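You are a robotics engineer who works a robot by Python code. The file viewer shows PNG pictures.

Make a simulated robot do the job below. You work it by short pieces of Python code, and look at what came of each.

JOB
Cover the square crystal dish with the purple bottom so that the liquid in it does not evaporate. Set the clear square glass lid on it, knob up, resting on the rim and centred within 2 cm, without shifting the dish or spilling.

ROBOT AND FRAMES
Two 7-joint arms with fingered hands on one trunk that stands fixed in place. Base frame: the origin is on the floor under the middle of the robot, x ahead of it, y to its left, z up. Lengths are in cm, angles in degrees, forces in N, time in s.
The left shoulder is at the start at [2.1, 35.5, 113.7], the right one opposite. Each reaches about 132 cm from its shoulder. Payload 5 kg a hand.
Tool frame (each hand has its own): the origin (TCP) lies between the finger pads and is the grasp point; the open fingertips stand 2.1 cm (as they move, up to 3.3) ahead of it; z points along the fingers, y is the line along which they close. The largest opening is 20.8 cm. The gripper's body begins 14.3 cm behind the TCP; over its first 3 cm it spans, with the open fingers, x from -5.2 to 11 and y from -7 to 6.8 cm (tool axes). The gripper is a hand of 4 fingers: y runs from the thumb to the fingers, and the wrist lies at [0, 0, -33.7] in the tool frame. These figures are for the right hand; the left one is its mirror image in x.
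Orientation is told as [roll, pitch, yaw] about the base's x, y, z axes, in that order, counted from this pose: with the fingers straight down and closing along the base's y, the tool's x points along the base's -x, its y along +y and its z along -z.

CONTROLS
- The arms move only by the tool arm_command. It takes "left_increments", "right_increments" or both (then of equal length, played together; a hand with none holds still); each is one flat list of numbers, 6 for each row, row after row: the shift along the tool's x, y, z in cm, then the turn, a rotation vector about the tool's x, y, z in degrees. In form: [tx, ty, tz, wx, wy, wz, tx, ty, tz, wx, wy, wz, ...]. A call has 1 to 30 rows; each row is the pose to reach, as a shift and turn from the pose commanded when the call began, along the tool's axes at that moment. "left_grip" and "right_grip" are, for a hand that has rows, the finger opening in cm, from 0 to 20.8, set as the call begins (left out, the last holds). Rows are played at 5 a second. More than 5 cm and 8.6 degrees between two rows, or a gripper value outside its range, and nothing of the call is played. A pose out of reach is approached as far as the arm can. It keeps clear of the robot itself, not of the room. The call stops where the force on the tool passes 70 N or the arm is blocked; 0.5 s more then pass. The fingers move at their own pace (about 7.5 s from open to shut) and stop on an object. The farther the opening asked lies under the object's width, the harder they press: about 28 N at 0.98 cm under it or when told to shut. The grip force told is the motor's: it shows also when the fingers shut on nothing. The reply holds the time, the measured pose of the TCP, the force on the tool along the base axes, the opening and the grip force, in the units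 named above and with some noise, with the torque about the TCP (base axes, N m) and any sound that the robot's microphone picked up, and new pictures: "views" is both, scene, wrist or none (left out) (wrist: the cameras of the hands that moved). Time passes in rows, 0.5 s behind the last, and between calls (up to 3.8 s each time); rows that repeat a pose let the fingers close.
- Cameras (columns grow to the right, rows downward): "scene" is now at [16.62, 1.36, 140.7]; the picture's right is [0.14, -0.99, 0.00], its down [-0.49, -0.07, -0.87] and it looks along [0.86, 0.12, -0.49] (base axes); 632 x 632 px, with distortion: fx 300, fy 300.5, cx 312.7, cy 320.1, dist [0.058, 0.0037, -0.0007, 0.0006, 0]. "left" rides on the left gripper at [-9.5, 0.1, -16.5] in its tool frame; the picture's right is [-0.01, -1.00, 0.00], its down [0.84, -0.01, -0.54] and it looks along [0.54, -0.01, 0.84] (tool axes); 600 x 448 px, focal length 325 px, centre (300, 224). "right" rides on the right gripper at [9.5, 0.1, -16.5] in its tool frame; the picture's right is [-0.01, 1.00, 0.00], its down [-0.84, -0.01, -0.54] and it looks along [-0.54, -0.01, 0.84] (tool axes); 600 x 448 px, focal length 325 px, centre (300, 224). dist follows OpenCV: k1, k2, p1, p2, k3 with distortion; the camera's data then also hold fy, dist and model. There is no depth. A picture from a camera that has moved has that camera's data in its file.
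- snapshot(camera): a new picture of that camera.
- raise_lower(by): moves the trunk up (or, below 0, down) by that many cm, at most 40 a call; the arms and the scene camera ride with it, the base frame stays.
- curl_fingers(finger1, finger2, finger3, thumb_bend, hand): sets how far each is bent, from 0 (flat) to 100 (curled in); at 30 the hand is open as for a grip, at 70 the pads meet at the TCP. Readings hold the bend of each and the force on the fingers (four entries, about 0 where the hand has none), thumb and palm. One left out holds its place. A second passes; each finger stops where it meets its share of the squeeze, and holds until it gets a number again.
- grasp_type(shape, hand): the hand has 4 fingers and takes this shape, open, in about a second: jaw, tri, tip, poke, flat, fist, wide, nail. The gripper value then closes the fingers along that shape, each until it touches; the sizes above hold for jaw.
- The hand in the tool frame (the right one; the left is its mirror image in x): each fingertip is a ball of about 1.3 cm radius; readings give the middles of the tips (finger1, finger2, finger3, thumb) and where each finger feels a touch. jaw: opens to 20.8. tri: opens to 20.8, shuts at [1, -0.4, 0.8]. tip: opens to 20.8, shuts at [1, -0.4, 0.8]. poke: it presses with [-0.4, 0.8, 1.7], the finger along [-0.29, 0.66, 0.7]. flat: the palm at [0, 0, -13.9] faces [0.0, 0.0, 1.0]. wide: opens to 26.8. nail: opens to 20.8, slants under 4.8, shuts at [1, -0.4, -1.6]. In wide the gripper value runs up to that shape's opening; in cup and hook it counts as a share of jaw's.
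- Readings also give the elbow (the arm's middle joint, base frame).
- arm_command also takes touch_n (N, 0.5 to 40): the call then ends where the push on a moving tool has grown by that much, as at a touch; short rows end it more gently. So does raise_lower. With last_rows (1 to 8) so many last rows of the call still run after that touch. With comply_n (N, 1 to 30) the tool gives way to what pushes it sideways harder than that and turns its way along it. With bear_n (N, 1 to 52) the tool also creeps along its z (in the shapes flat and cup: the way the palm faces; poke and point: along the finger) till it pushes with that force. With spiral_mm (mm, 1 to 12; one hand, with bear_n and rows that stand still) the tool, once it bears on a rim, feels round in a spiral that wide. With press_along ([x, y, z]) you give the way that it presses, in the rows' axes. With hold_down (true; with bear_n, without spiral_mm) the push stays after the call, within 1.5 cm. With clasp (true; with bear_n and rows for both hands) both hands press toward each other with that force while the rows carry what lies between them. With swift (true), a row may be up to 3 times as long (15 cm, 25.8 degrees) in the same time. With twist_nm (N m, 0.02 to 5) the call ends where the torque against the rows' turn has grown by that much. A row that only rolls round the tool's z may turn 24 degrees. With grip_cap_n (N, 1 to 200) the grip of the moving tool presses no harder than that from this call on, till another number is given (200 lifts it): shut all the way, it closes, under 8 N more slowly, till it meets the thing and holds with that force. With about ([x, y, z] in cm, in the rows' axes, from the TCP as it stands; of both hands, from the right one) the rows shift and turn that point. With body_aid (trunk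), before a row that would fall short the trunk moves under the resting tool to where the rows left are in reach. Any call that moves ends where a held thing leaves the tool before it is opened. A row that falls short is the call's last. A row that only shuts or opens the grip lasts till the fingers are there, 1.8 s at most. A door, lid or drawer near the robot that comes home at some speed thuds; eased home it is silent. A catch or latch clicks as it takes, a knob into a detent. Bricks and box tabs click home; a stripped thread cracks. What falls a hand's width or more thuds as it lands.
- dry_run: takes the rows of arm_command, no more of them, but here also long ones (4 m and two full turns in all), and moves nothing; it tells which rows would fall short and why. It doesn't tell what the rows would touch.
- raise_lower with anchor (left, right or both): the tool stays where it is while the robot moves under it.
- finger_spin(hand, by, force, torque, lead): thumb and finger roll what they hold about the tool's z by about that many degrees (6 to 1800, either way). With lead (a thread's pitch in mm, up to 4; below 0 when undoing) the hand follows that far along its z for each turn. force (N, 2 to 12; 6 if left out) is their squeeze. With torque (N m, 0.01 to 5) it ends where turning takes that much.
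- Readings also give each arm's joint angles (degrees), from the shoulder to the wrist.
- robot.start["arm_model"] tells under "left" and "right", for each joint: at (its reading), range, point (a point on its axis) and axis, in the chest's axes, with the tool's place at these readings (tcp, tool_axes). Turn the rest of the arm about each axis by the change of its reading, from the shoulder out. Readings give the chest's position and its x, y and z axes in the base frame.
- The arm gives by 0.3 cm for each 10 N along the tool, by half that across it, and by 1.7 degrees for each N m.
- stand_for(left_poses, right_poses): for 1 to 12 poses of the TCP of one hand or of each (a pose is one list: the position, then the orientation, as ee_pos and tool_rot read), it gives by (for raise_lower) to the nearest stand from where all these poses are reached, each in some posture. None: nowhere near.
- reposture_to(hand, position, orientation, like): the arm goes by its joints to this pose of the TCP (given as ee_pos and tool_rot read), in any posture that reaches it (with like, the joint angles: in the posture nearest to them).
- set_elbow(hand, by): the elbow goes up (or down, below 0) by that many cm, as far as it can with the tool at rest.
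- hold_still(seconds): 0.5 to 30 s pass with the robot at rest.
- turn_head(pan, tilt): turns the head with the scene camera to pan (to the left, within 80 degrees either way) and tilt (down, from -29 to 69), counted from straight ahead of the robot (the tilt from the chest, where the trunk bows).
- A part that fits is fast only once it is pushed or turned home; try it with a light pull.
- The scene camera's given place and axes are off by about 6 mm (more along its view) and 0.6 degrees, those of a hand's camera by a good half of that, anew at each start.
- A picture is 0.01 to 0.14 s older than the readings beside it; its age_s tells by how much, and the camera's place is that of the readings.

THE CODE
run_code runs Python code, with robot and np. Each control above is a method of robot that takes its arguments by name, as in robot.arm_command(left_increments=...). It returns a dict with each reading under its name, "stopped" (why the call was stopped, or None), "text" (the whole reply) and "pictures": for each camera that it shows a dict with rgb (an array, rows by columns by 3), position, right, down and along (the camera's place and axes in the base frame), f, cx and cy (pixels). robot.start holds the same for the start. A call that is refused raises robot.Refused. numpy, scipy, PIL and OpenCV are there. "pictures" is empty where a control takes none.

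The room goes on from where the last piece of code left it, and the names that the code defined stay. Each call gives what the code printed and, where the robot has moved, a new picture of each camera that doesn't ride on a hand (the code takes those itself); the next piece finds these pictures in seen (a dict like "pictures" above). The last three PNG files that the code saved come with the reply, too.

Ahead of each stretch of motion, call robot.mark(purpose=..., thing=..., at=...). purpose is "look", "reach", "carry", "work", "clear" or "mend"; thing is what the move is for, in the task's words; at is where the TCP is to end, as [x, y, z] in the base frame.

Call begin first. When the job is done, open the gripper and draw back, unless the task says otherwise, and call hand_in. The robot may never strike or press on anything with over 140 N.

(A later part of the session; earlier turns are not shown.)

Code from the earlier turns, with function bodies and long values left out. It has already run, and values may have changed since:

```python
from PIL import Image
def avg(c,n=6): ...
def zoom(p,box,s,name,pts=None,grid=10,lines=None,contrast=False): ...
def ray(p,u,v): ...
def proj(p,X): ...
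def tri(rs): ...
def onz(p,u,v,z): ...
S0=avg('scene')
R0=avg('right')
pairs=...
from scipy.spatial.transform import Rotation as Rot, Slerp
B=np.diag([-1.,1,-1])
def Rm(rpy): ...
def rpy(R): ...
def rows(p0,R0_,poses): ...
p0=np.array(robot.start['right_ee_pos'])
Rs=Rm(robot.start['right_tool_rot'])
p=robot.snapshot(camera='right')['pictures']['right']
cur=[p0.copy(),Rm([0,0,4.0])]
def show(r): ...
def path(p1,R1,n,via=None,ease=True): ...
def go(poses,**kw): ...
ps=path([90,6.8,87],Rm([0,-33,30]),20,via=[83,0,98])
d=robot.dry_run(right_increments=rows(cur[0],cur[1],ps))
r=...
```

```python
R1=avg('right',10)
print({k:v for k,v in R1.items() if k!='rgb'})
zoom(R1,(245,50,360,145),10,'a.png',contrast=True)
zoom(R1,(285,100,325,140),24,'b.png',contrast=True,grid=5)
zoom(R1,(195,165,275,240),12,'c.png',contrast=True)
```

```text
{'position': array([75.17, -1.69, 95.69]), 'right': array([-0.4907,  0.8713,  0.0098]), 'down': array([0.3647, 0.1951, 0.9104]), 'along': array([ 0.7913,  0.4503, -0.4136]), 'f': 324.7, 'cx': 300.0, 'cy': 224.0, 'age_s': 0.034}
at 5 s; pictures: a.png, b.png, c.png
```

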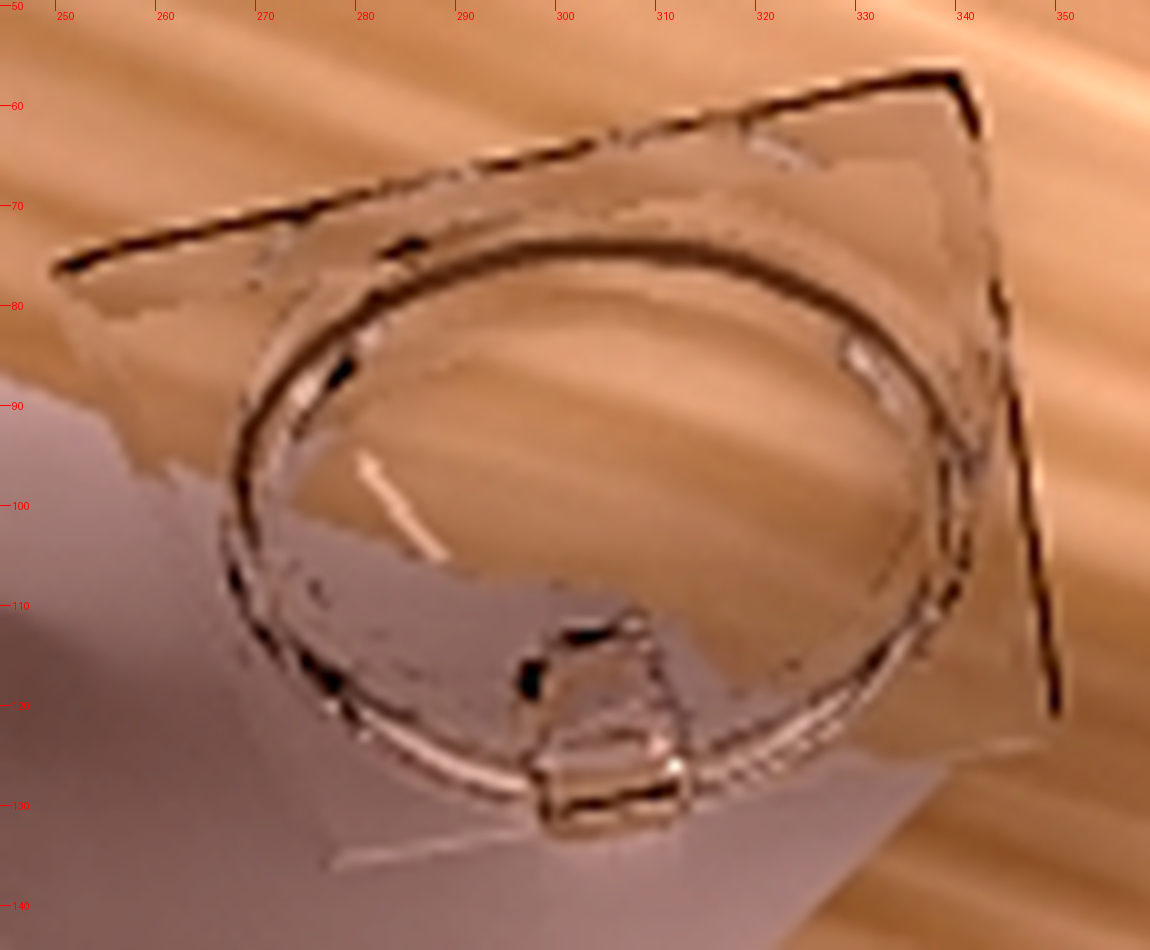

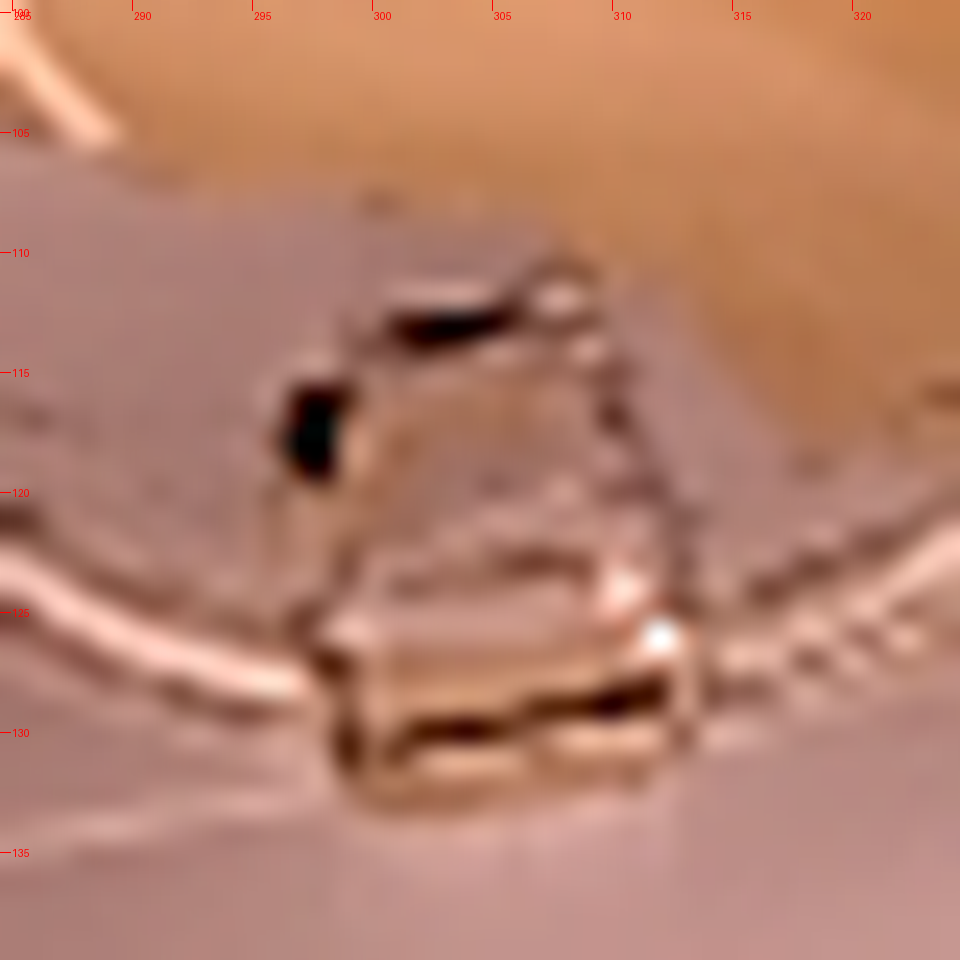

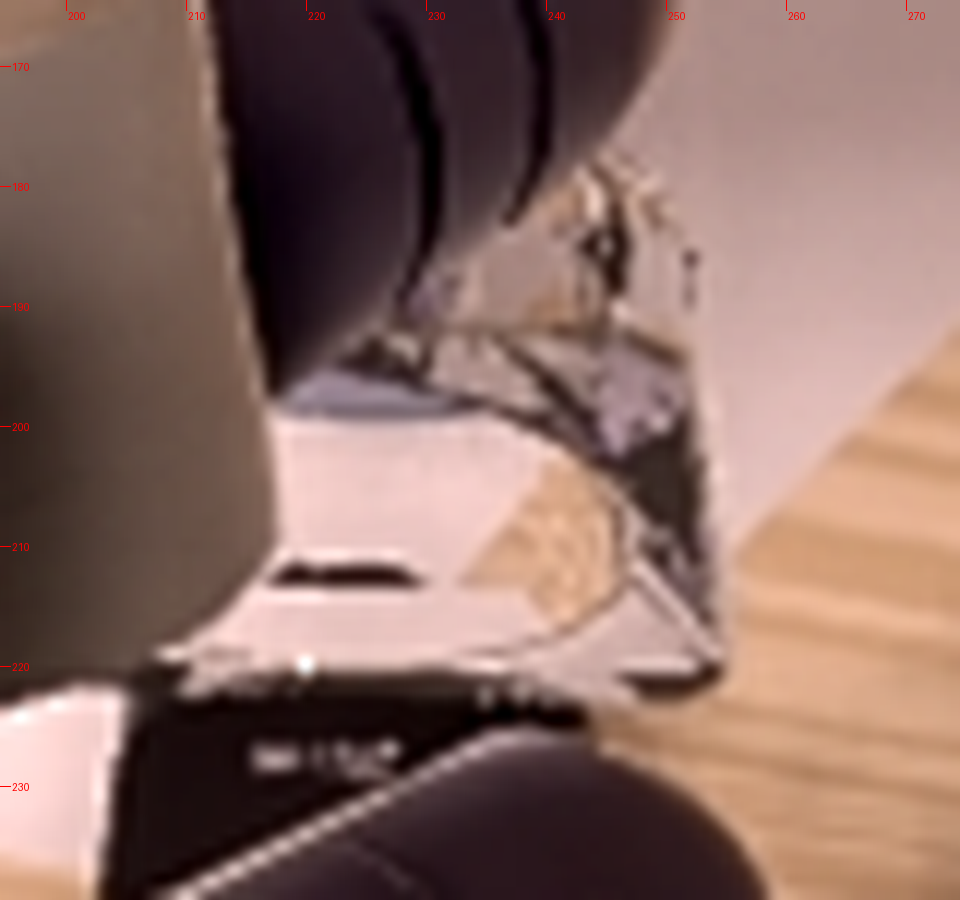

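```python
T={'matNL':((311.3,377.2),(461,273.6),(339.5,126.3)),
'lidN':((323,389.3),(448.7,247.8),(340.3,56.8)),'lidR':((339.3,381.7),(415,266.3),(249.7,76.3)),'lidL':((310.3,378.5),(465.3,269.5),(350.3,121)),
'knob':((324.7,374.7),(444,275.7),(304.7,123.5)),
'dishFL':((323,342.7),(435.3,342),(254.5,220.7)),'bottletop':((327.3,306.5),(433.7,420),(216.5,316))}
for k,(a,b,c) in T.items(): print(k,tri([ray(S0,*a),ray(R0,*b),ray(R1,*c)]),tri([ray(R0,*b),ray(R1,*c)]))
for z in (75,75.5,76):
    c=np.array([onz(R1,*uv,z) for uv in [(340.3,56.8),(249.7,76.3),(350.3,121)]]); 
    print(z,c[:,:2].tolist(),(c[1]+c[2])/2,np.linalg.norm(c[1]-c[0]),np.linalg.norm(c[2]-c[0]),np.degrees(np.arctan2(*(c[2]-c[0])[1::-1])),np.degrees(np.arctan2(*(c[1]-c[0])[1::-1])))
# fingertips in the picture
Rt=Rm(r['right_tool_rot']);pt=np.array(r['right_ee_pos'])
tips=np.array(r['right_fingertips'])@Rt.T+pt
def circ(p,X,rad):
    d=X-p['position'];d/=np.linalg.norm(d);a=np.cross(d,p['right']);a/=np.linalg.norm(a);b=np.cross(d,a)
    t=np.linspace(0,2*np.pi,40)[:,None]; return proj(p,X+rad*(np.cos(t)*a+np.sin(t)*b))
zoom(R1,(180,120,440,290),4,'a.png',lines=[circ(R1,t,1.3) for t in tips],grid=20,contrast=True)
print(tips)
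S1=avg('scene'); zoom(S1,(290,320,380,400),11,'b.png',lines=[circ(S1,t,1.3) for t in tips],contrast=True)
```

```text
matNL (array([93.73, 13.06, 74.96]), [0.5, 0.3, 0.24]) (array([96.  , 14.88, 72.7 ]), [0.09, 0.09])
lidN (array([87.39,  8.45, 75.81]), [0.36, 0.28, 0.17]) (array([86.7 ,  7.87, 77.11]), [0.13, 0.13])
lidR (array([92.15,  3.71, 75.44]), [0.43, 0.28, 0.16]) (array([92.28,  3.83, 75.57]), [0.07, 0.07])
lidL (array([92.3 , 13.16, 75.5 ]), [0.42, 0.28, 0.19]) (array([93.84, 14.47, 73.95]), [0.1, 0.1])
knob (array([92.31,  8.46, 77.63]), [0.41, 0.18, 0.29]) (array([93.53,  9.27, 76.57]), [0.1, 0.1])
dishFL (array([107.91,  10.7 ,  79.36]), [0.35, 0.26, 0.14]) (array([108.75,  11.07,  79.03]), [0.04, 0.04])
bottletop (array([118.82,  10.28,  88.76]), [0.4, 0.31, 0.18]) (array([119.37,  10.38,  88.79]), [0.13, 0.13])
75 [[87.91, 9.06], [92.67, 3.96], [92.87, 13.76]] [92.77  8.86 75.  ] 6.976216739752289 6.833125200082322 43.458249791435115 -46.974934010881945
75.5 [[87.6, 8.8], [92.25, 3.83], [92.44, 13.39]] [92.345  8.61  75.5  ] 6.806129590303145 6.6703598103850466 43.48137958879474 -46.90518622924295
76 [[87.29, 8.54], [91.82, 3.69], [92.01, 13.01]] [91.915  8.35  76.   ] 6.636520172500034 6.500715345252398 43.4417396010833 -46.953895684915224
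[[86.06618915  9.48381006 84.81422569]
 [90.26877081 11.93326569 87.97316137]
 [94.43235604  4.74166665 87.90272492]
 [90.17948204  2.15903015 84.80323279]]
at 5 s; pictures: a.png, b.png
```

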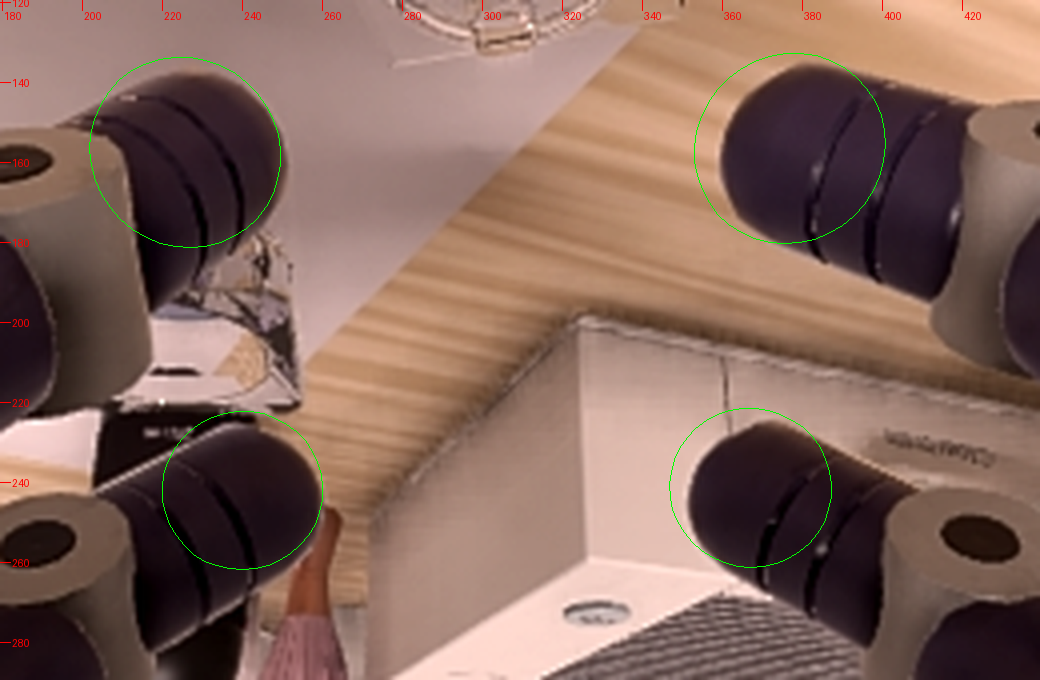

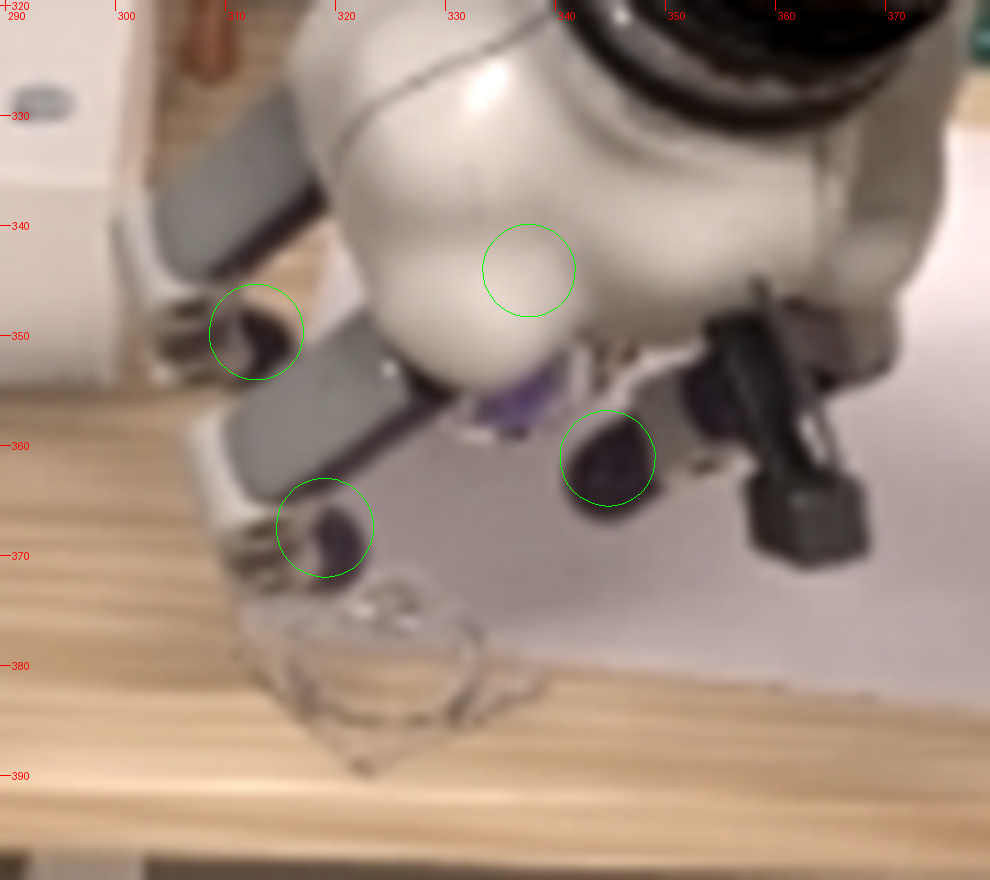

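```python
from scipy.optimize import least_squares
from scipy.ndimage import map_coordinates, gaussian_filter
def edgepts(p,c,rad,a0,a1,n=14,w=8):
    g=gaussian_filter(p['rgb'][...,0].astype(float),0.6); out=[]
    for a in np.radians(np.linspace(a0,a1,n)):
        rr=np.arange(rad-w,rad+w,0.1); u=c[0]+rr*np.cos(a); v=c[1]+rr*np.sin(a)
        pr=map_coordinates(g,[v,u],order=3); i=np.argmax(np.gradient(pr)); out.append((u[i],v[i]))
    return np.array(out)
E1=[edgepts(R1,(382,157),22,130,265),edgepts(R1,(371,244),19,140,260),edgepts(R1,(241,244),19,-60,45),edgepts(R1,(229,160),22,-85,40)]
E0=[edgepts(R0,(519,157),25,165,215,w=6),edgepts(R0,(486,245),20,150,270,w=6),edgepts(R0,(128,247),20,-90,20,w=6),edgepts(R0,(96,161),24,-90,10,w=6)]
zoom(R1,(180,120,440,290),4,'a.png',pts=np.vstack(E1),grid=20,contrast=True)
zoom(R0,(50,120,560,290),3,'b.png',pts=np.vstack(E0),grid=20,contrast=True)
tp0=np.array([[2.9,11.67,.85],[-2.9,11.65,.88],[-2.92,-11.63,.87],[2.9,-11.7,.8]])
tp1=np.array([[2.9,4.17,.86],[-2.9,4.17,.86],[-2.9,-4.15,.88],[2.9,-4.24,.82]])
# nominal camera in the tool frame
Rs=Rm([0,0,4.0])
for p,pp,RR in [(R0,p0,Rs),(R1,pt,Rt)]:
    print(RR.T@(p['position']-pp),RR.T@p['right'],RR.T@p['down'],RR.T@p['along'])
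def corr(p,x):
    q=dict(p);M=np.stack([p['right'],p['down'],p['along']],1)
    q['position']=p['position']+M@x[:3]; M=M@Rot.from_rotvec(x[3:6],degrees=True).as_matrix()
    q['right'],q['down'],q['along']=M.T; return q
FT=[(R0,tp0@Rs.T+p0,E0),(R1,tp1@Rt.T+pt,E1)]
def tipres(x,rad):
    out=[]
    for p,tt,E in FT:
        q=corr(p,x)
        for t,e in zip(tt,E):
            d=q['along']+((e[:,:1]-300)*q['right']+(e[:,1:]-224)*q['down'])/q['f']; d/=np.linalg.norm(d,axis=1)[:,None]
            out+=list(np.linalg.norm(np.cross(t-q['position'],d),axis=1)-rad)
    return np.array(out)
s=least_squares(lambda x:np.r_[tipres(x[:6],x[6])/0.1,x[:3]/0.35,x[3:6]/0.35],np.r_[np.zeros(6),1.25],loss='soft_l1')
print(s.x.round(3),tipres(s.x[:6],s.x[6]).reshape(8,-1).round(2))
```

```text
[  9.53517582   0.1154214  -16.53      ] [-1.34820074e-02  9.99895237e-01  3.00000000e-04] [-0.84356861 -0.01127183 -0.5369    ] [-0.53687981 -0.00756928  0.8437    ]
[  9.52621292  -0.03850214 -16.44081157] [-1.43039700e-02  9.99920593e-01 -6.50864752e-04] [-0.84253695 -0.01244878 -0.53840019] [-0.53829309 -0.0071496   0.84272188]
[ 0.023  0.012  0.251  0.618 -0.622 -0.551  1.207] [[-0.06 -0.04 -0.05 -0.04 -0.02 -0.01 -0.01 -0.02 -0.01 -0.    0.   -0.
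  -0.    0.  ]
 [ 0.03  0.   -0.   -0.02 -0.01  0.02  0.   -0.    0.    0.02  0.03  0.01
   0.03  0.04]
 [-0.08 -0.08 -0.06 -0.06 -0.04 -0.03 -0.02  0.02  0.01  0.02  0.02  0.06
   0.1   0.11]
 [ 0.04  0.05  0.07  0.08  0.06  0.08  0.08  0.08  0.09  0.08  0.09  0.03
   0.02  0.03]
 [-0.01 -0.   -0.02 -0.01 -0.01 -0.01  0.   -0.01  0.    0.   -0.01  0.01
   0.03  0.05]
 [ 0.03  0.03  0.03  0.03  0.02  0.02  0.01  0.01  0.01 -0.    0.   -0.02
  -0.    0.06]
 [-0.08 -0.09 -0.1  -0.09 -0.1  -0.09 -0.08 -0.08 -0.08 -0.09  0.32  0.35
  -0.05 -0.05]
 [-0.01  0.    0.   -0.   -0.02 -0.01 -0.03 -0.02 -0.03  0.   -0.03 -0.04
  -0.04 -0.02]]
at 5 s; pictures: a.png, b.png
```

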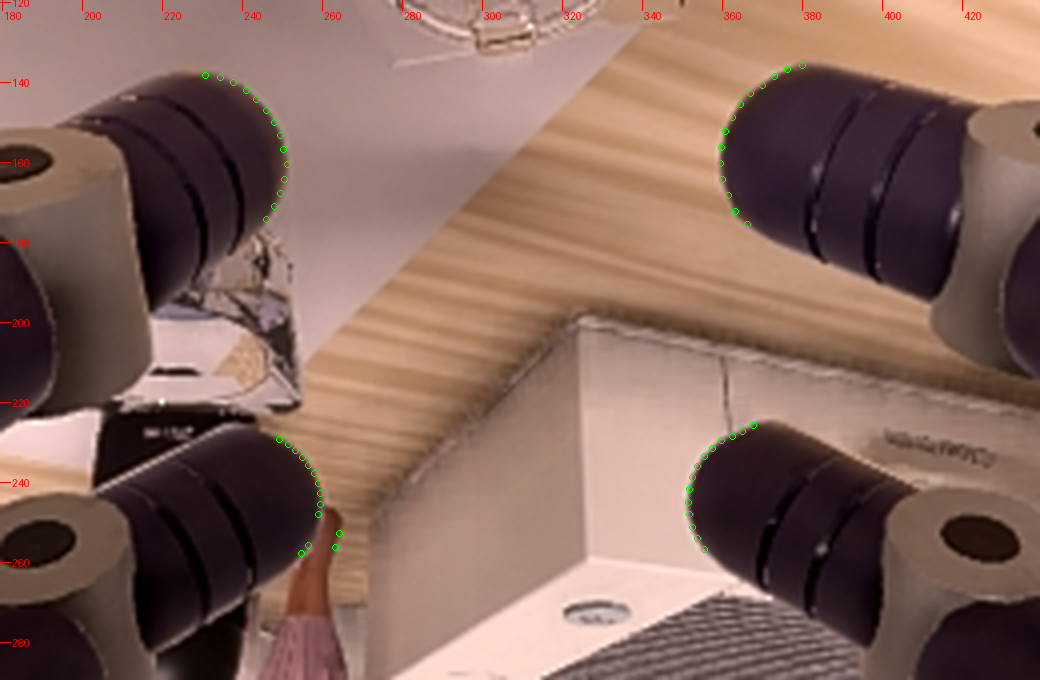

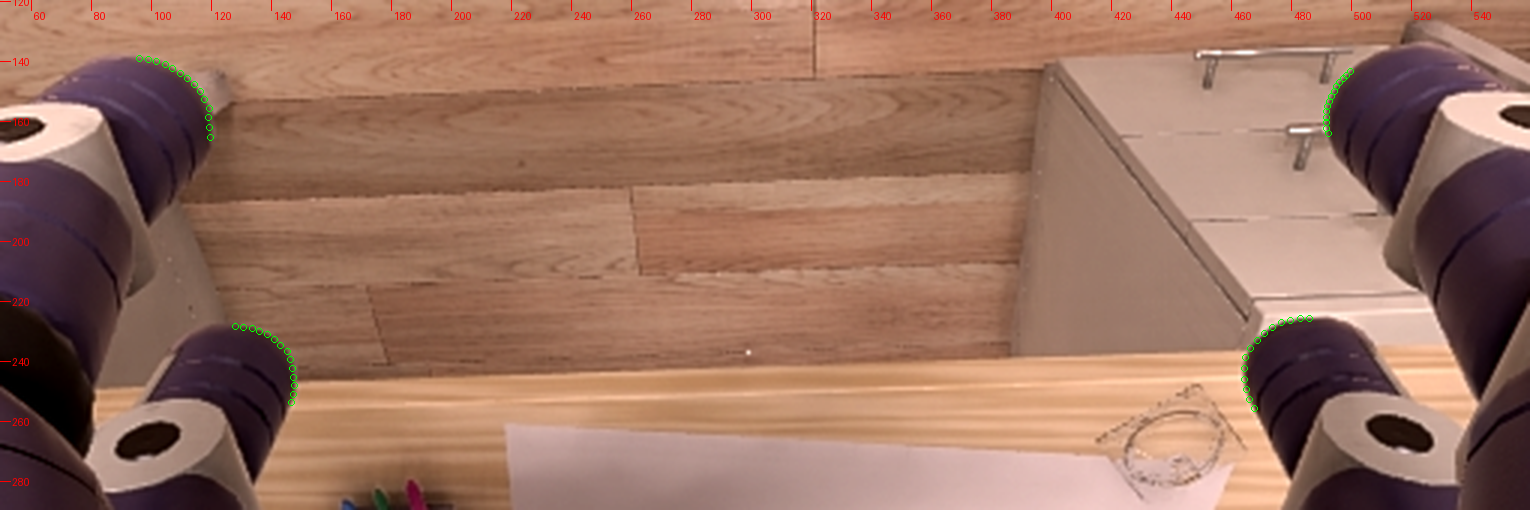

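```python
xc=s.x[:6]
obs={k:[('S',S0,a),('R',R0,b),('R',R1,c)] for k,(a,b,c) in T.items()}
for k in ['matNR','gold','green']: obs[k]=[('S',S0,pairs[k][0]),('R',R0,pairs[k][1])]
Stips=[(tp1[0]@Rt.T+pt,(319,369.2)),(tp1[1]@Rt.T+pt,(312.5,351)),(tp1[3]@Rt.T+pt,(344.6,362.7))]
def BA(obs):
    ks=list(obs); X0=np.array([tri([ray(p,*uv) for _,p,uv in obs[k]])[0] for k in ks])
    def f(x):
        X=x[13:].reshape(-1,3); out=[tipres(x[:6],x[6])/0.2,x[:3]/0.35,x[3:6]/0.35,x[7:10]/0.6,x[10:13]/0.6]
        for k,Xi in zip(ks,X):
            for c,p,uv in obs[k]:
                out.append((proj(corr(p,x[:6] if c=='R' else x[7:13]),Xi)[0]-uv)/0.8)
        for Xi,uv in Stips: out.append((proj(corr(S1,x[7:13]),Xi)[0]-uv)/0.8)
        return np.concatenate(out)
    s=least_squares(f,np.r_[xc,1.22,np.zeros(6),X0.ravel()],loss='soft_l1')
    sd=np.sqrt(np.diag(np.linalg.inv(s.jac.T@s.jac)))
    print(s.x[:13].round(2),s.cost)
    for k,Xi,e in zip(ks,s.x[13:].reshape(-1,3),sd[13:].reshape(-1,3)): print(k,Xi.round(2),e.round(2),[(proj(corr(p,s.x[:6] if c=='R' else s.x[7:13]),Xi)[0]-uv).round(1).tolist() for c,p,uv in obs[k]])
    return s.x[:6],s.x[7:13],dict(zip(ks,s.x[13:].reshape(-1,3)))
xc,xs,X=BA(obs)
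G=np.array([2.9,0,0.83])
Rg=Rm([0,-33,43.3]);Rd=Rm([0,-33,30])
print(robot.dry_run(right_increments=rows(cur[0],cur[1],[(X['knob']-Rg@G,Rg),(np.array([107,6,85])-Rd@G,Rd),(np.array([107,6,81])-Rd@G,Rd)]))['text'])
```

```text
[-0.26 -0.29  0.16 -0.28  0.07 -0.32  1.2   0.03  0.06  0.26  0.31  0.
 -0.21] 11.763994243938027
matNL [93.79 12.85 75.13] [0.48 0.37 0.52] [[-0.0, -0.3], [-0.0, 0.2], [0.1, -0.2]]
lidN [87.33  8.16 76.07] [0.34 0.27 0.51] [[0.1, 0.3], [0.1, -0.1], [-0.1, 0.1]]
lidR [91.93  3.46 75.94] [0.48 0.18 0.55] [[0.0, -0.1], [-0.0, 0.1], [0.0, -0.1]]
lidL [92.37 12.95 75.59] [0.43 0.35 0.49] [[0.0, 0.1], [-0.2, 0.1], [0.1, 0.0]]
knob [92.32  8.27 77.88] [0.54 0.32 0.55] [[-0.0, -0.1], [0.6, 1.0], [-0.1, -0.4]]
dishFL [108.18  10.69  79.31] [0.63 0.27 0.36] [[-0.1, 0.3], [-0.1, 0.0], [0.0, 0.1]]
bottletop [119.1   10.3   88.81] [0.54 0.2  0.2 ] [[0.4, 0.1], [0.4, 0.2], [-0.1, -0.2]]
matNR [ 93.03 -31.7   75.75] [1.43 0.52 1.63] [[-0.3, -0.2], [-0.2, -0.1]]
gold [131.89   0.79  75.15] [1.75 0.41 1.04] [[-0.0, -0.2], [-0.0, -0.1]]
green [133.28 -11.14  74.95] [2.18 0.25 1.28] [[-0.0, -0.2], [-0.0, -0.1]]
every row is in reach
right fingertips at the last pose, as now bent (base frame): [[104.9, 9.7, 80.9], [109.1, 12.1, 84.1], [113.3, 4.8, 84.1], [109.1, 2.3, 81.0]]
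at 5 s; pictures: scene
```

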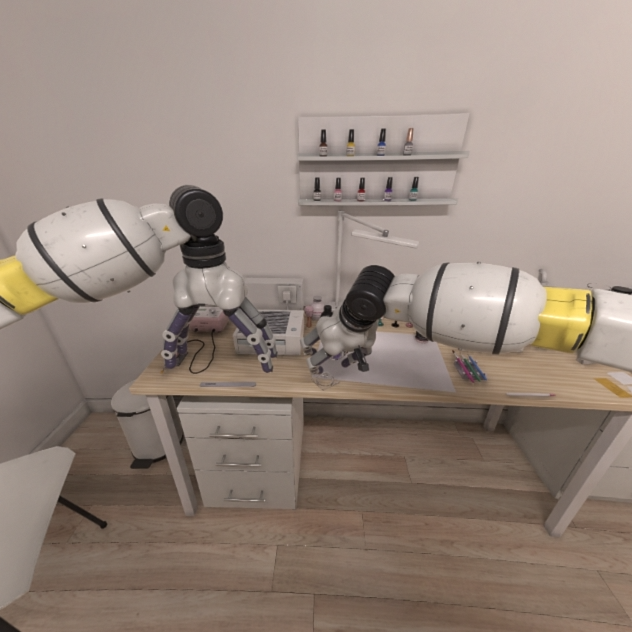

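```python
tgt=np.array([92.1,8.15,80.3])-Rg@G
robot.mark(purpose='reach',thing='clear square glass lid',at=tgt.round(1).tolist())
r2=go(path(tgt,Rg,8),right_grip=4)
R2=avg('right',10);S2=avg('scene')
print(tgt,{k:v for k,v in R2.items() if k!='rgb'})
Image.fromarray(R2['rgb']).resize((1200,896),Image.LANCZOS).save('a.png')
zoom(R2,(240,60,370,165),9,'b.png',contrast=True,pts=proj(corr(R2,xc),np.array(list(X.values()))))
zoom(S2,(290,330,380,410),11,'c.png',contrast=True)
```

```text
stopped None
time: 7.4
right_ee_pos: [93.3, 9.53, 82.58]
right_tool_rot: [0.0, -32.8, 43.7]
right_ft_force: [0.5, -0.4, 1.1]
right_torque: [-0.01, -0.01, 0.01]
right_opening: 3.92
right_finger_force: 0.0
right_shape: tip
right_bend: [62.0, 62.0, 62.0, 63.0]
right_finger forces: [0.0, 0.0, 0.0, 0.0, 0.1, 0.0]
right_fingertips: [[2.91, 3.17, 0.91], [-2.87, 3.15, 0.84], [-2.88, -3.22, 0.79], [2.93, -3.24, 0.89]]
right_joint angles: [91.0, 10.7, -94.5, 69.9, -98.2, 54.8, 109.2]
right_elbow: [52.93, -41.47, 113.83]
right joints allow a turn about the tool's z of: [60.0, -280.0]
chest position: [-0.07, -0.07, 113.56]
[93.54105865  9.50798498 82.57554977] {'position': array([81.1 , -1.98, 91.48]), 'right': array([-0.68  ,  0.7332,  0.0069]), 'down': array([0.3094, 0.2786, 0.9092]), 'along': array([ 0.6647,  0.6204, -0.4163]), 'f': 324.7, 'cx': 300.0, 'cy': 224.0, 'age_s': 0.041}
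at 7 s; pictures: scene, a.png, b.png, c.png
```

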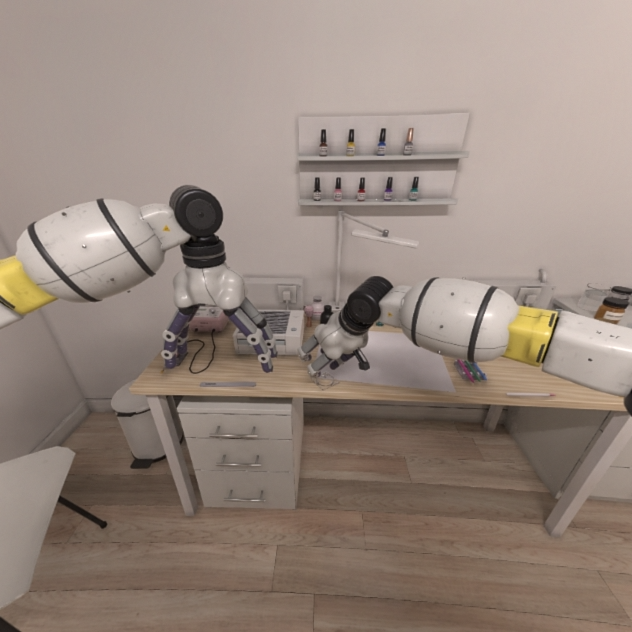

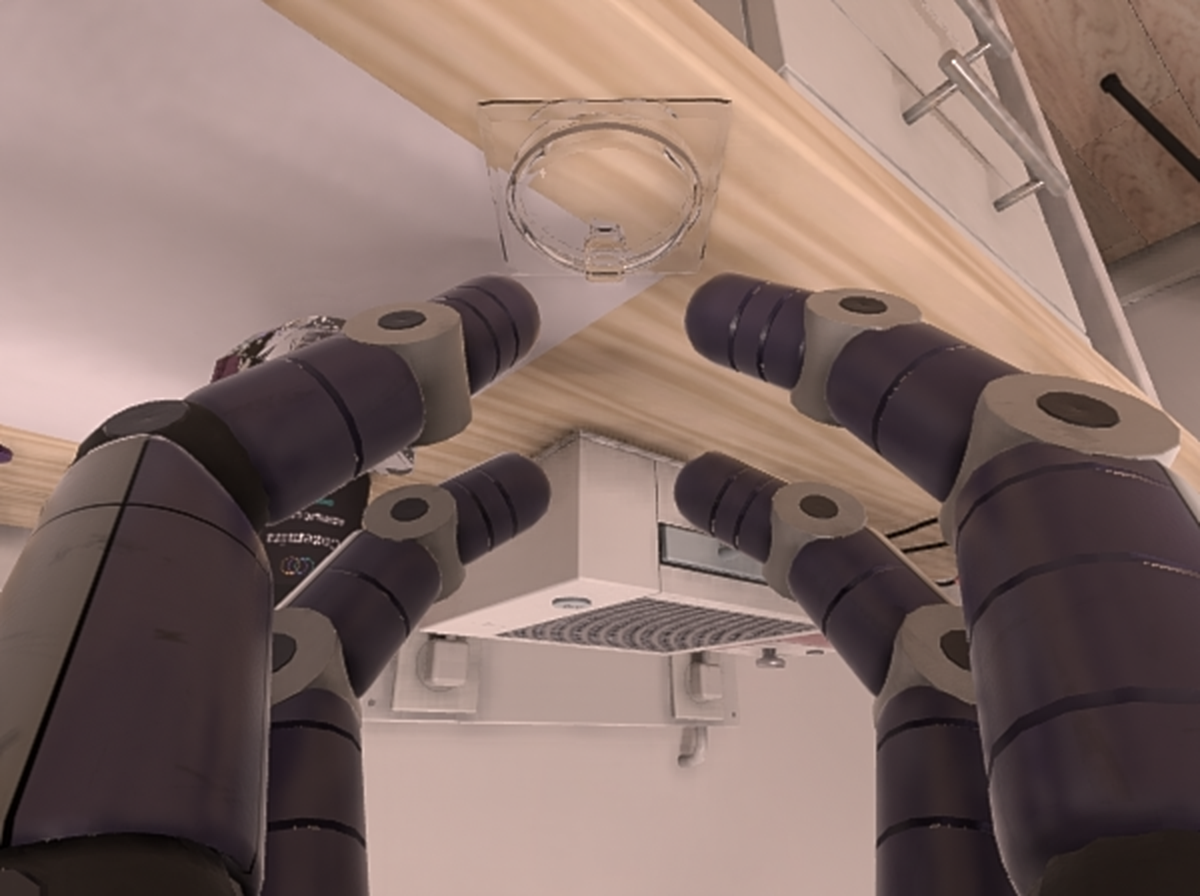

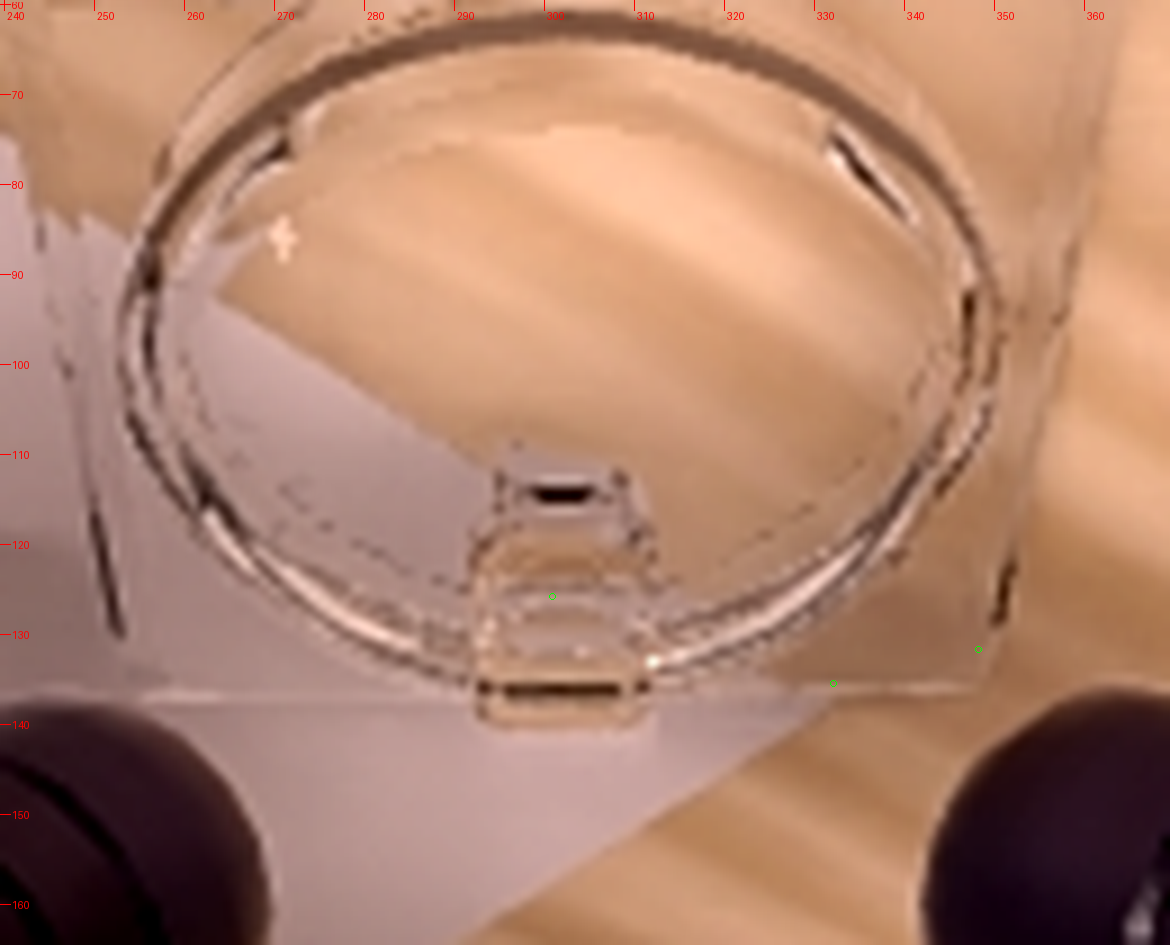

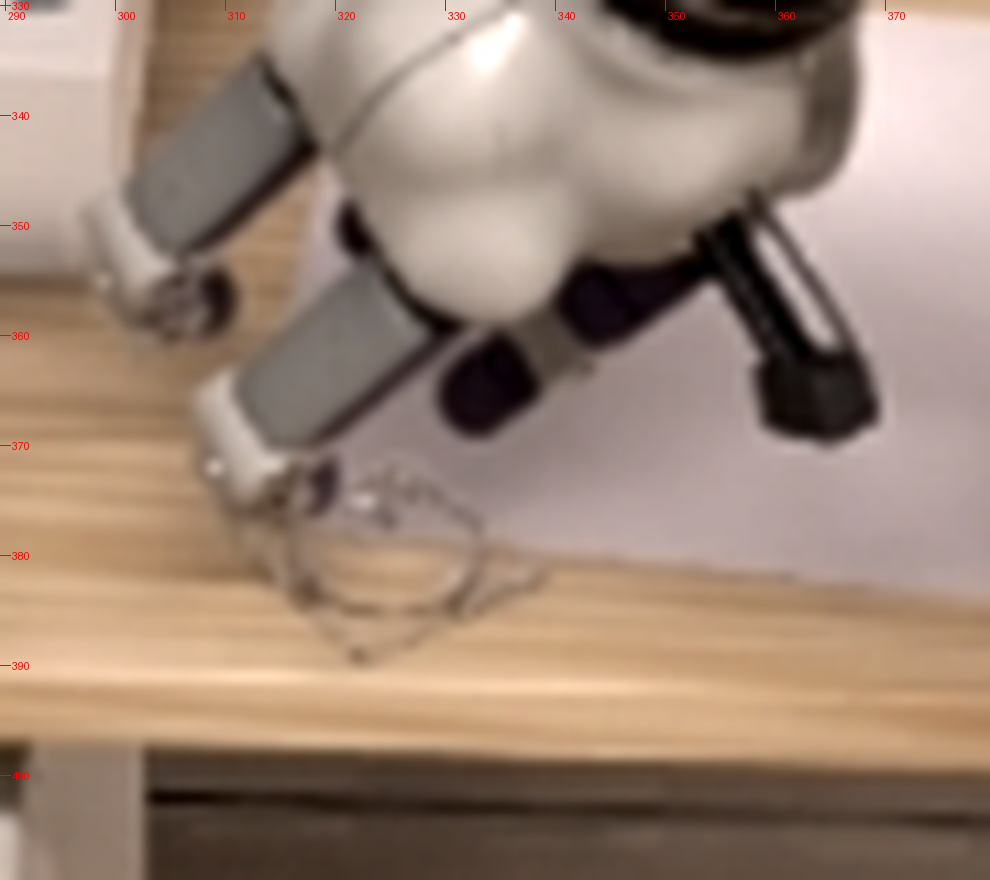

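```python
zoom(R2,(230,40,375,150),8,'a.png',contrast=True)
zoom(R2,(280,100,325,145),22,'b.png',contrast=True,grid=5)
a=Image.fromarray(R1['rgb'][190:345,260:450]).resize((950,775),Image.LANCZOS);b=Image.fromarray(R2['rgb'][205:360,190:380]).resize((950,775),Image.LANCZOS)
im=Image.new('RGB',(1900,775));im.paste(a,(0,0));im.paste(b,(950,0));im.save('c.png')
```

```text
at 7 s; pictures: a.png, b.png, c.png
```

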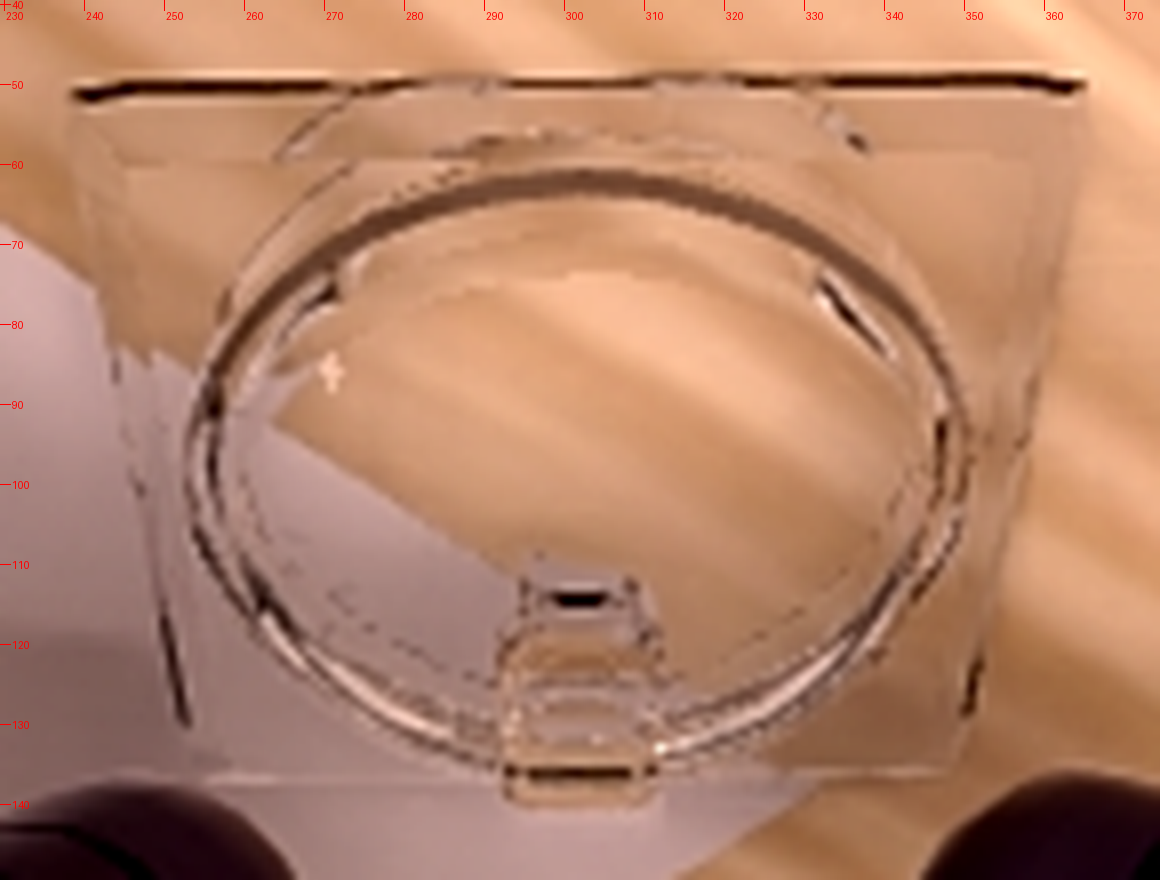

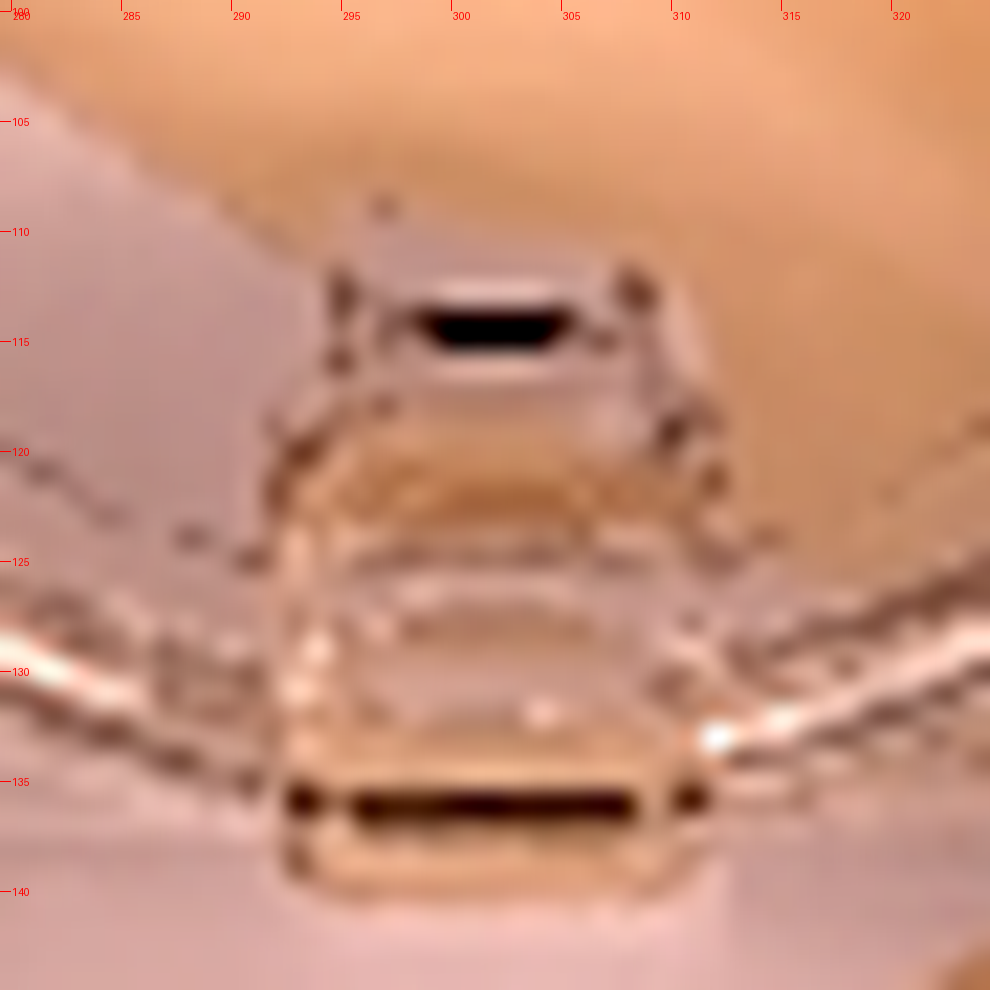

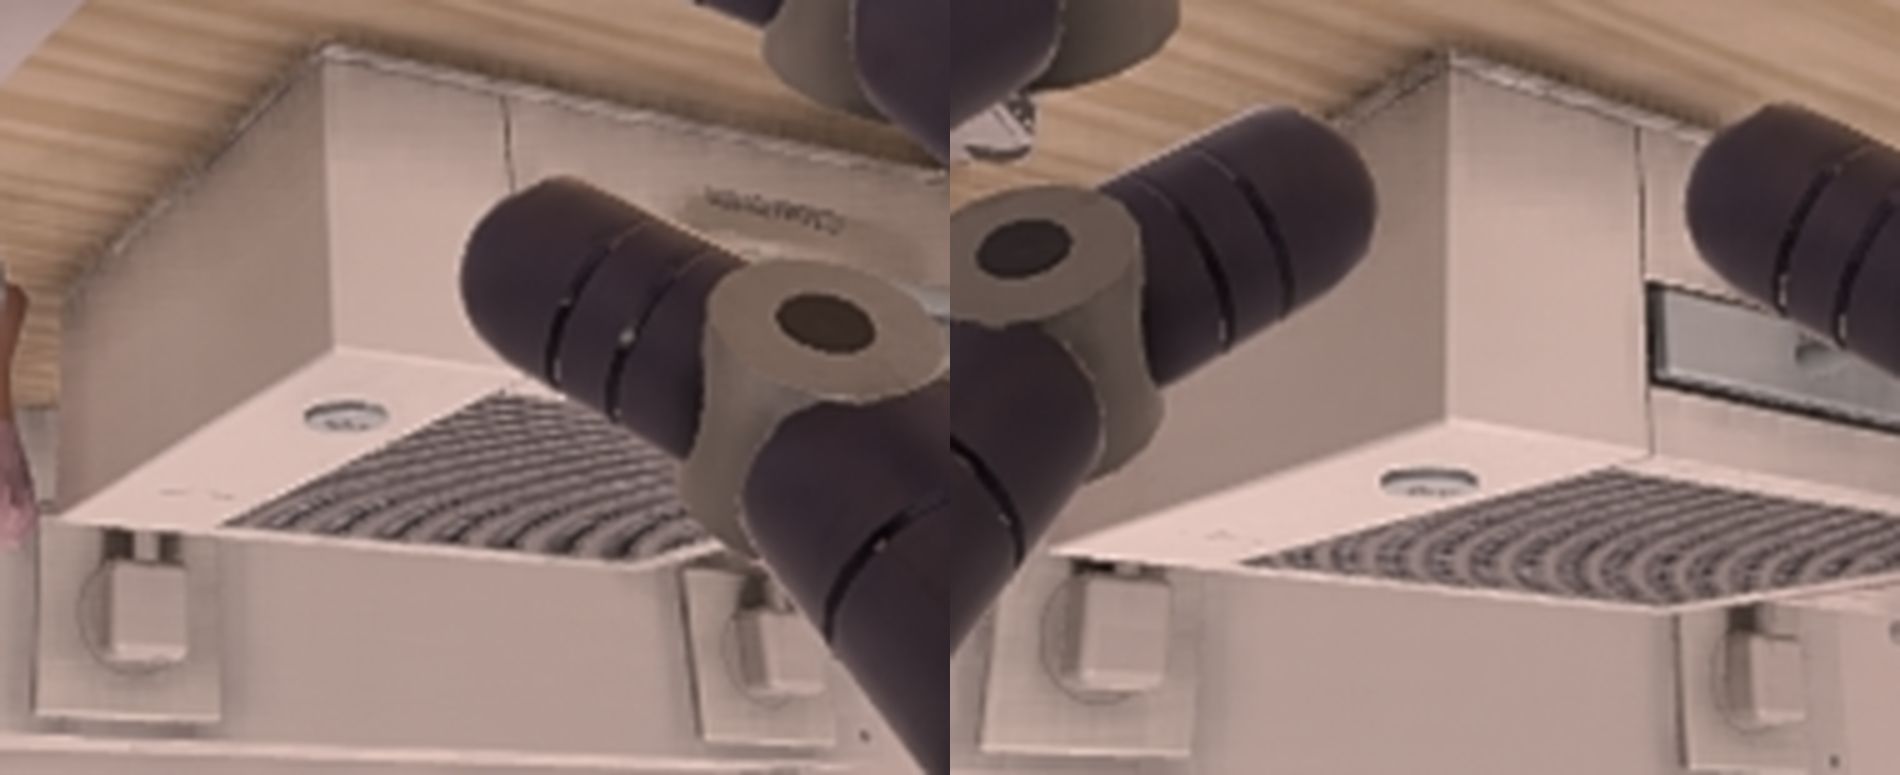

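```python
f1=lambda x,y:(260+x/5-0.5,190+y/5-0.5); f2=lambda x,y:(190+(x-950)/5-0.5,205+y/5-0.5)
obs2={k:list(v) for k,v in obs.items()}
obs2['lidN'].append(('R',R2,(365.3,49.9)));obs2['lidR'].append(('R',R2,(238.3,51.2)));obs2['lidL'].append(('R',R2,(350.2,129.3)))
obs2['knob'].append(('R',R2,(302,127)))
obs2['knobtopedge']=[('R',R1,(306,132.7)),('R',R2,(302,140.5))]
obs2['knobdark']=[('R',R1,(306.3,129.4)),('R',R2,(302,136.1))]
obs2['lidFtop']=[('R',R1,(277.5,136)),('R',R2,(254.3,136.8))]
obs2['lidLtop']=[('R',R1,(348.8,123.6)),('R',R2,(348.5,135.9))]
obs2['boxtop']=[('S',S0,(302,336.3)),('R',R1,f1(333,348)),('R',R2,f2(1447,420))]
obs2['boxbot']=[('S',S0,(301,354.3)),('R',R1,f1(323,43)),('R',R2,f2(1452,50))]
obs2['button']=[('S',S0,(293.3,329.2)),('R',R1,f1(346,416)),('R',R2,f2(1429,482))]
obs2['grille']=[('R',R1,f1(222,523)),('R',R2,f2(1240,562))]
obs2['socket']=[('S',S0,(296,303)),('R',R1,f1(36,712)),('R',R2,f2(980,750))]
obs2['screw']=[('R',R1,f1(864,736)),('R',R2,f2(1834,762))]
del obs2['matNL']
xc,xs,X=BA(obs2)
print((X['lidR']+X['lidL'])/2)
for z in (75.3,75.5,75.7,75.9,76.1):
  for p,uv in [(R1,[(340.3,56.8),(249.7,76.3),(350.3,121)]),(R2,[(365.3,49.9),(238.3,51.2),(350.2,129.3)])]:
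    c=np.array([onz(corr(p,xc),*u,z) for u in uv]); e=c[0]-c[1]; n=np.array([e[1],-e[0],0])
    print(z,((c[0]+c[1])/2+n/2).round(2),((c[1]+c[2])/2).round(2),np.linalg.norm(e).round(2),np.linalg.norm(c[2]-c[0]).round(2),np.degrees(np.arctan2(n[1],n[0])).round(1))
```

```text
[-0.26 -0.36  0.23 -0.44  0.09 -0.39  1.21 -0.03  0.43  0.25  0.56  0.07
 -0.04] 39.24044750384901
lidN [87.46  8.25 76.01] [0.12 0.14 0.22] [[-0.0, 0.3], [0.3, 0.0], [0.0, 0.8], [-0.0, -0.5]]
lidR [92.05  3.54 75.91] [0.29 0.14 0.38] [[-0.2, -0.2], [0.1, 0.2], [0.3, 0.7], [-0.1, -0.6]]
lidL [92.06 12.71 75.89] [0.23 0.26 0.32] [[0.6, 0.3], [-0.3, -0.5], [0.4, -0.9], [-0.3, 1.7]]
knob [92.13  8.17 78.15] [0.23 0.19 0.26] [[0.3, -0.2], [0.8, 0.8], [0.0, -0.0], [-0.1, -0.3]]
dishFL [108.24  10.73  79.34] [0.64 0.27 0.37] [[-0.3, 0.4], [-0.2, -0.1], [0.0, 0.2]]
bottletop [119.17  10.36  88.87] [0.53 0.19 0.19] [[0.1, 0.2], [0.2, 0.1], [-0.1, -0.1]]
matNR [ 93.54 -31.82  75.28] [1.46 0.53 1.65] [[-0.5, -0.4], [-0.3, -0.3]]
gold [131.4    0.71  75.62] [1.68 0.39 1.  ] [[-0.0, -0.2], [-0.0, -0.1]]
green [132.63 -11.14  75.51] [2.09 0.24 1.24] [[-0.0, -0.3], [-0.0, -0.1]]
knobtopedge [92.39  8.43 78.81] [0.28 0.23 0.3 ] [[-0.0, 0.8], [0.1, -0.5]]
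knobdark [92.49  8.51 78.39] [0.29 0.24 0.32] [[0.0, 0.8], [0.1, -0.5]]
lidFtop [97.15  8.24 75.81] [0.56 0.33 0.53] [[-0.0, 0.5], [0.1, -0.4]]
lidLtop [91.96 12.37 76.54] [0.25 0.29 0.32] [[0.0, 0.4], [0.0, -0.3]]
boxtop [104.13  17.84  84.1 ] [0.44 0.36 0.18] [[-0.5, 0.3], [-0.5, 0.0], [0.3, 0.1]]
boxbot [104.65  18.28  76.03] [0.47 0.37 0.32] [[-0.1, 0.2], [-0.2, 0.3], [0.1, -0.1]]
button [109.04  21.6   84.03] [0.49 0.38 0.18] [[0.4, -0.3], [-0.0, 0.4], [0.1, -0.4]]
grille [121.26  25.    84.17] [1.59 1.02 0.35] [[-0.1, 0.1], [0.1, -0.1]]
socket [135.35  24.86  88.76] [2.42 1.14 0.25] [[1.9, -14.7], [-0.2, -0.4], [0.6, 0.1]]
screw [133.93  69.81  88.13] [2.36 3.04 0.3 ] [[-0.1, 0.2], [0.1, -0.2]]
[92.05862311  8.12736054 75.8980298 ]
75.3 [92.64  8.47 75.3 ] [92.6   8.43 75.3 ] 6.78 6.67 43.6
75.3 [92.63  8.65 75.3 ] [92.43  8.48 75.3 ] 6.88 6.34 43.6
75.5 [92.48  8.36 75.5 ] [92.43  8.32 75.5 ] 6.73 6.61 43.6
75.5 [92.48  8.52 75.5 ] [92.29  8.35 75.5 ] 6.79 6.27 43.7
75.7 [92.3   8.25 75.7 ] [92.26  8.22 75.7 ] 6.65 6.54 43.5
75.7 [92.34  8.38 75.7 ] [92.15  8.2  75.7 ] 6.71 6.19 43.7
75.9 [92.13  8.16 75.9 ] [92.08  8.12 75.9 ] 6.59 6.46 43.6
75.9 [92.19  8.24 75.9 ] [92.    8.07 75.9 ] 6.61 6.11 43.7
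76.1 [91.96  8.05 76.1 ] [91.91  8.01 76.1 ] 6.51 6.4 43.6
76.1 [92.05  8.1  76.1 ] [91.86  7.94 76.1 ] 6.52 6.03 43.6
at 7 s; pictures: none, as the robot has not moved
```

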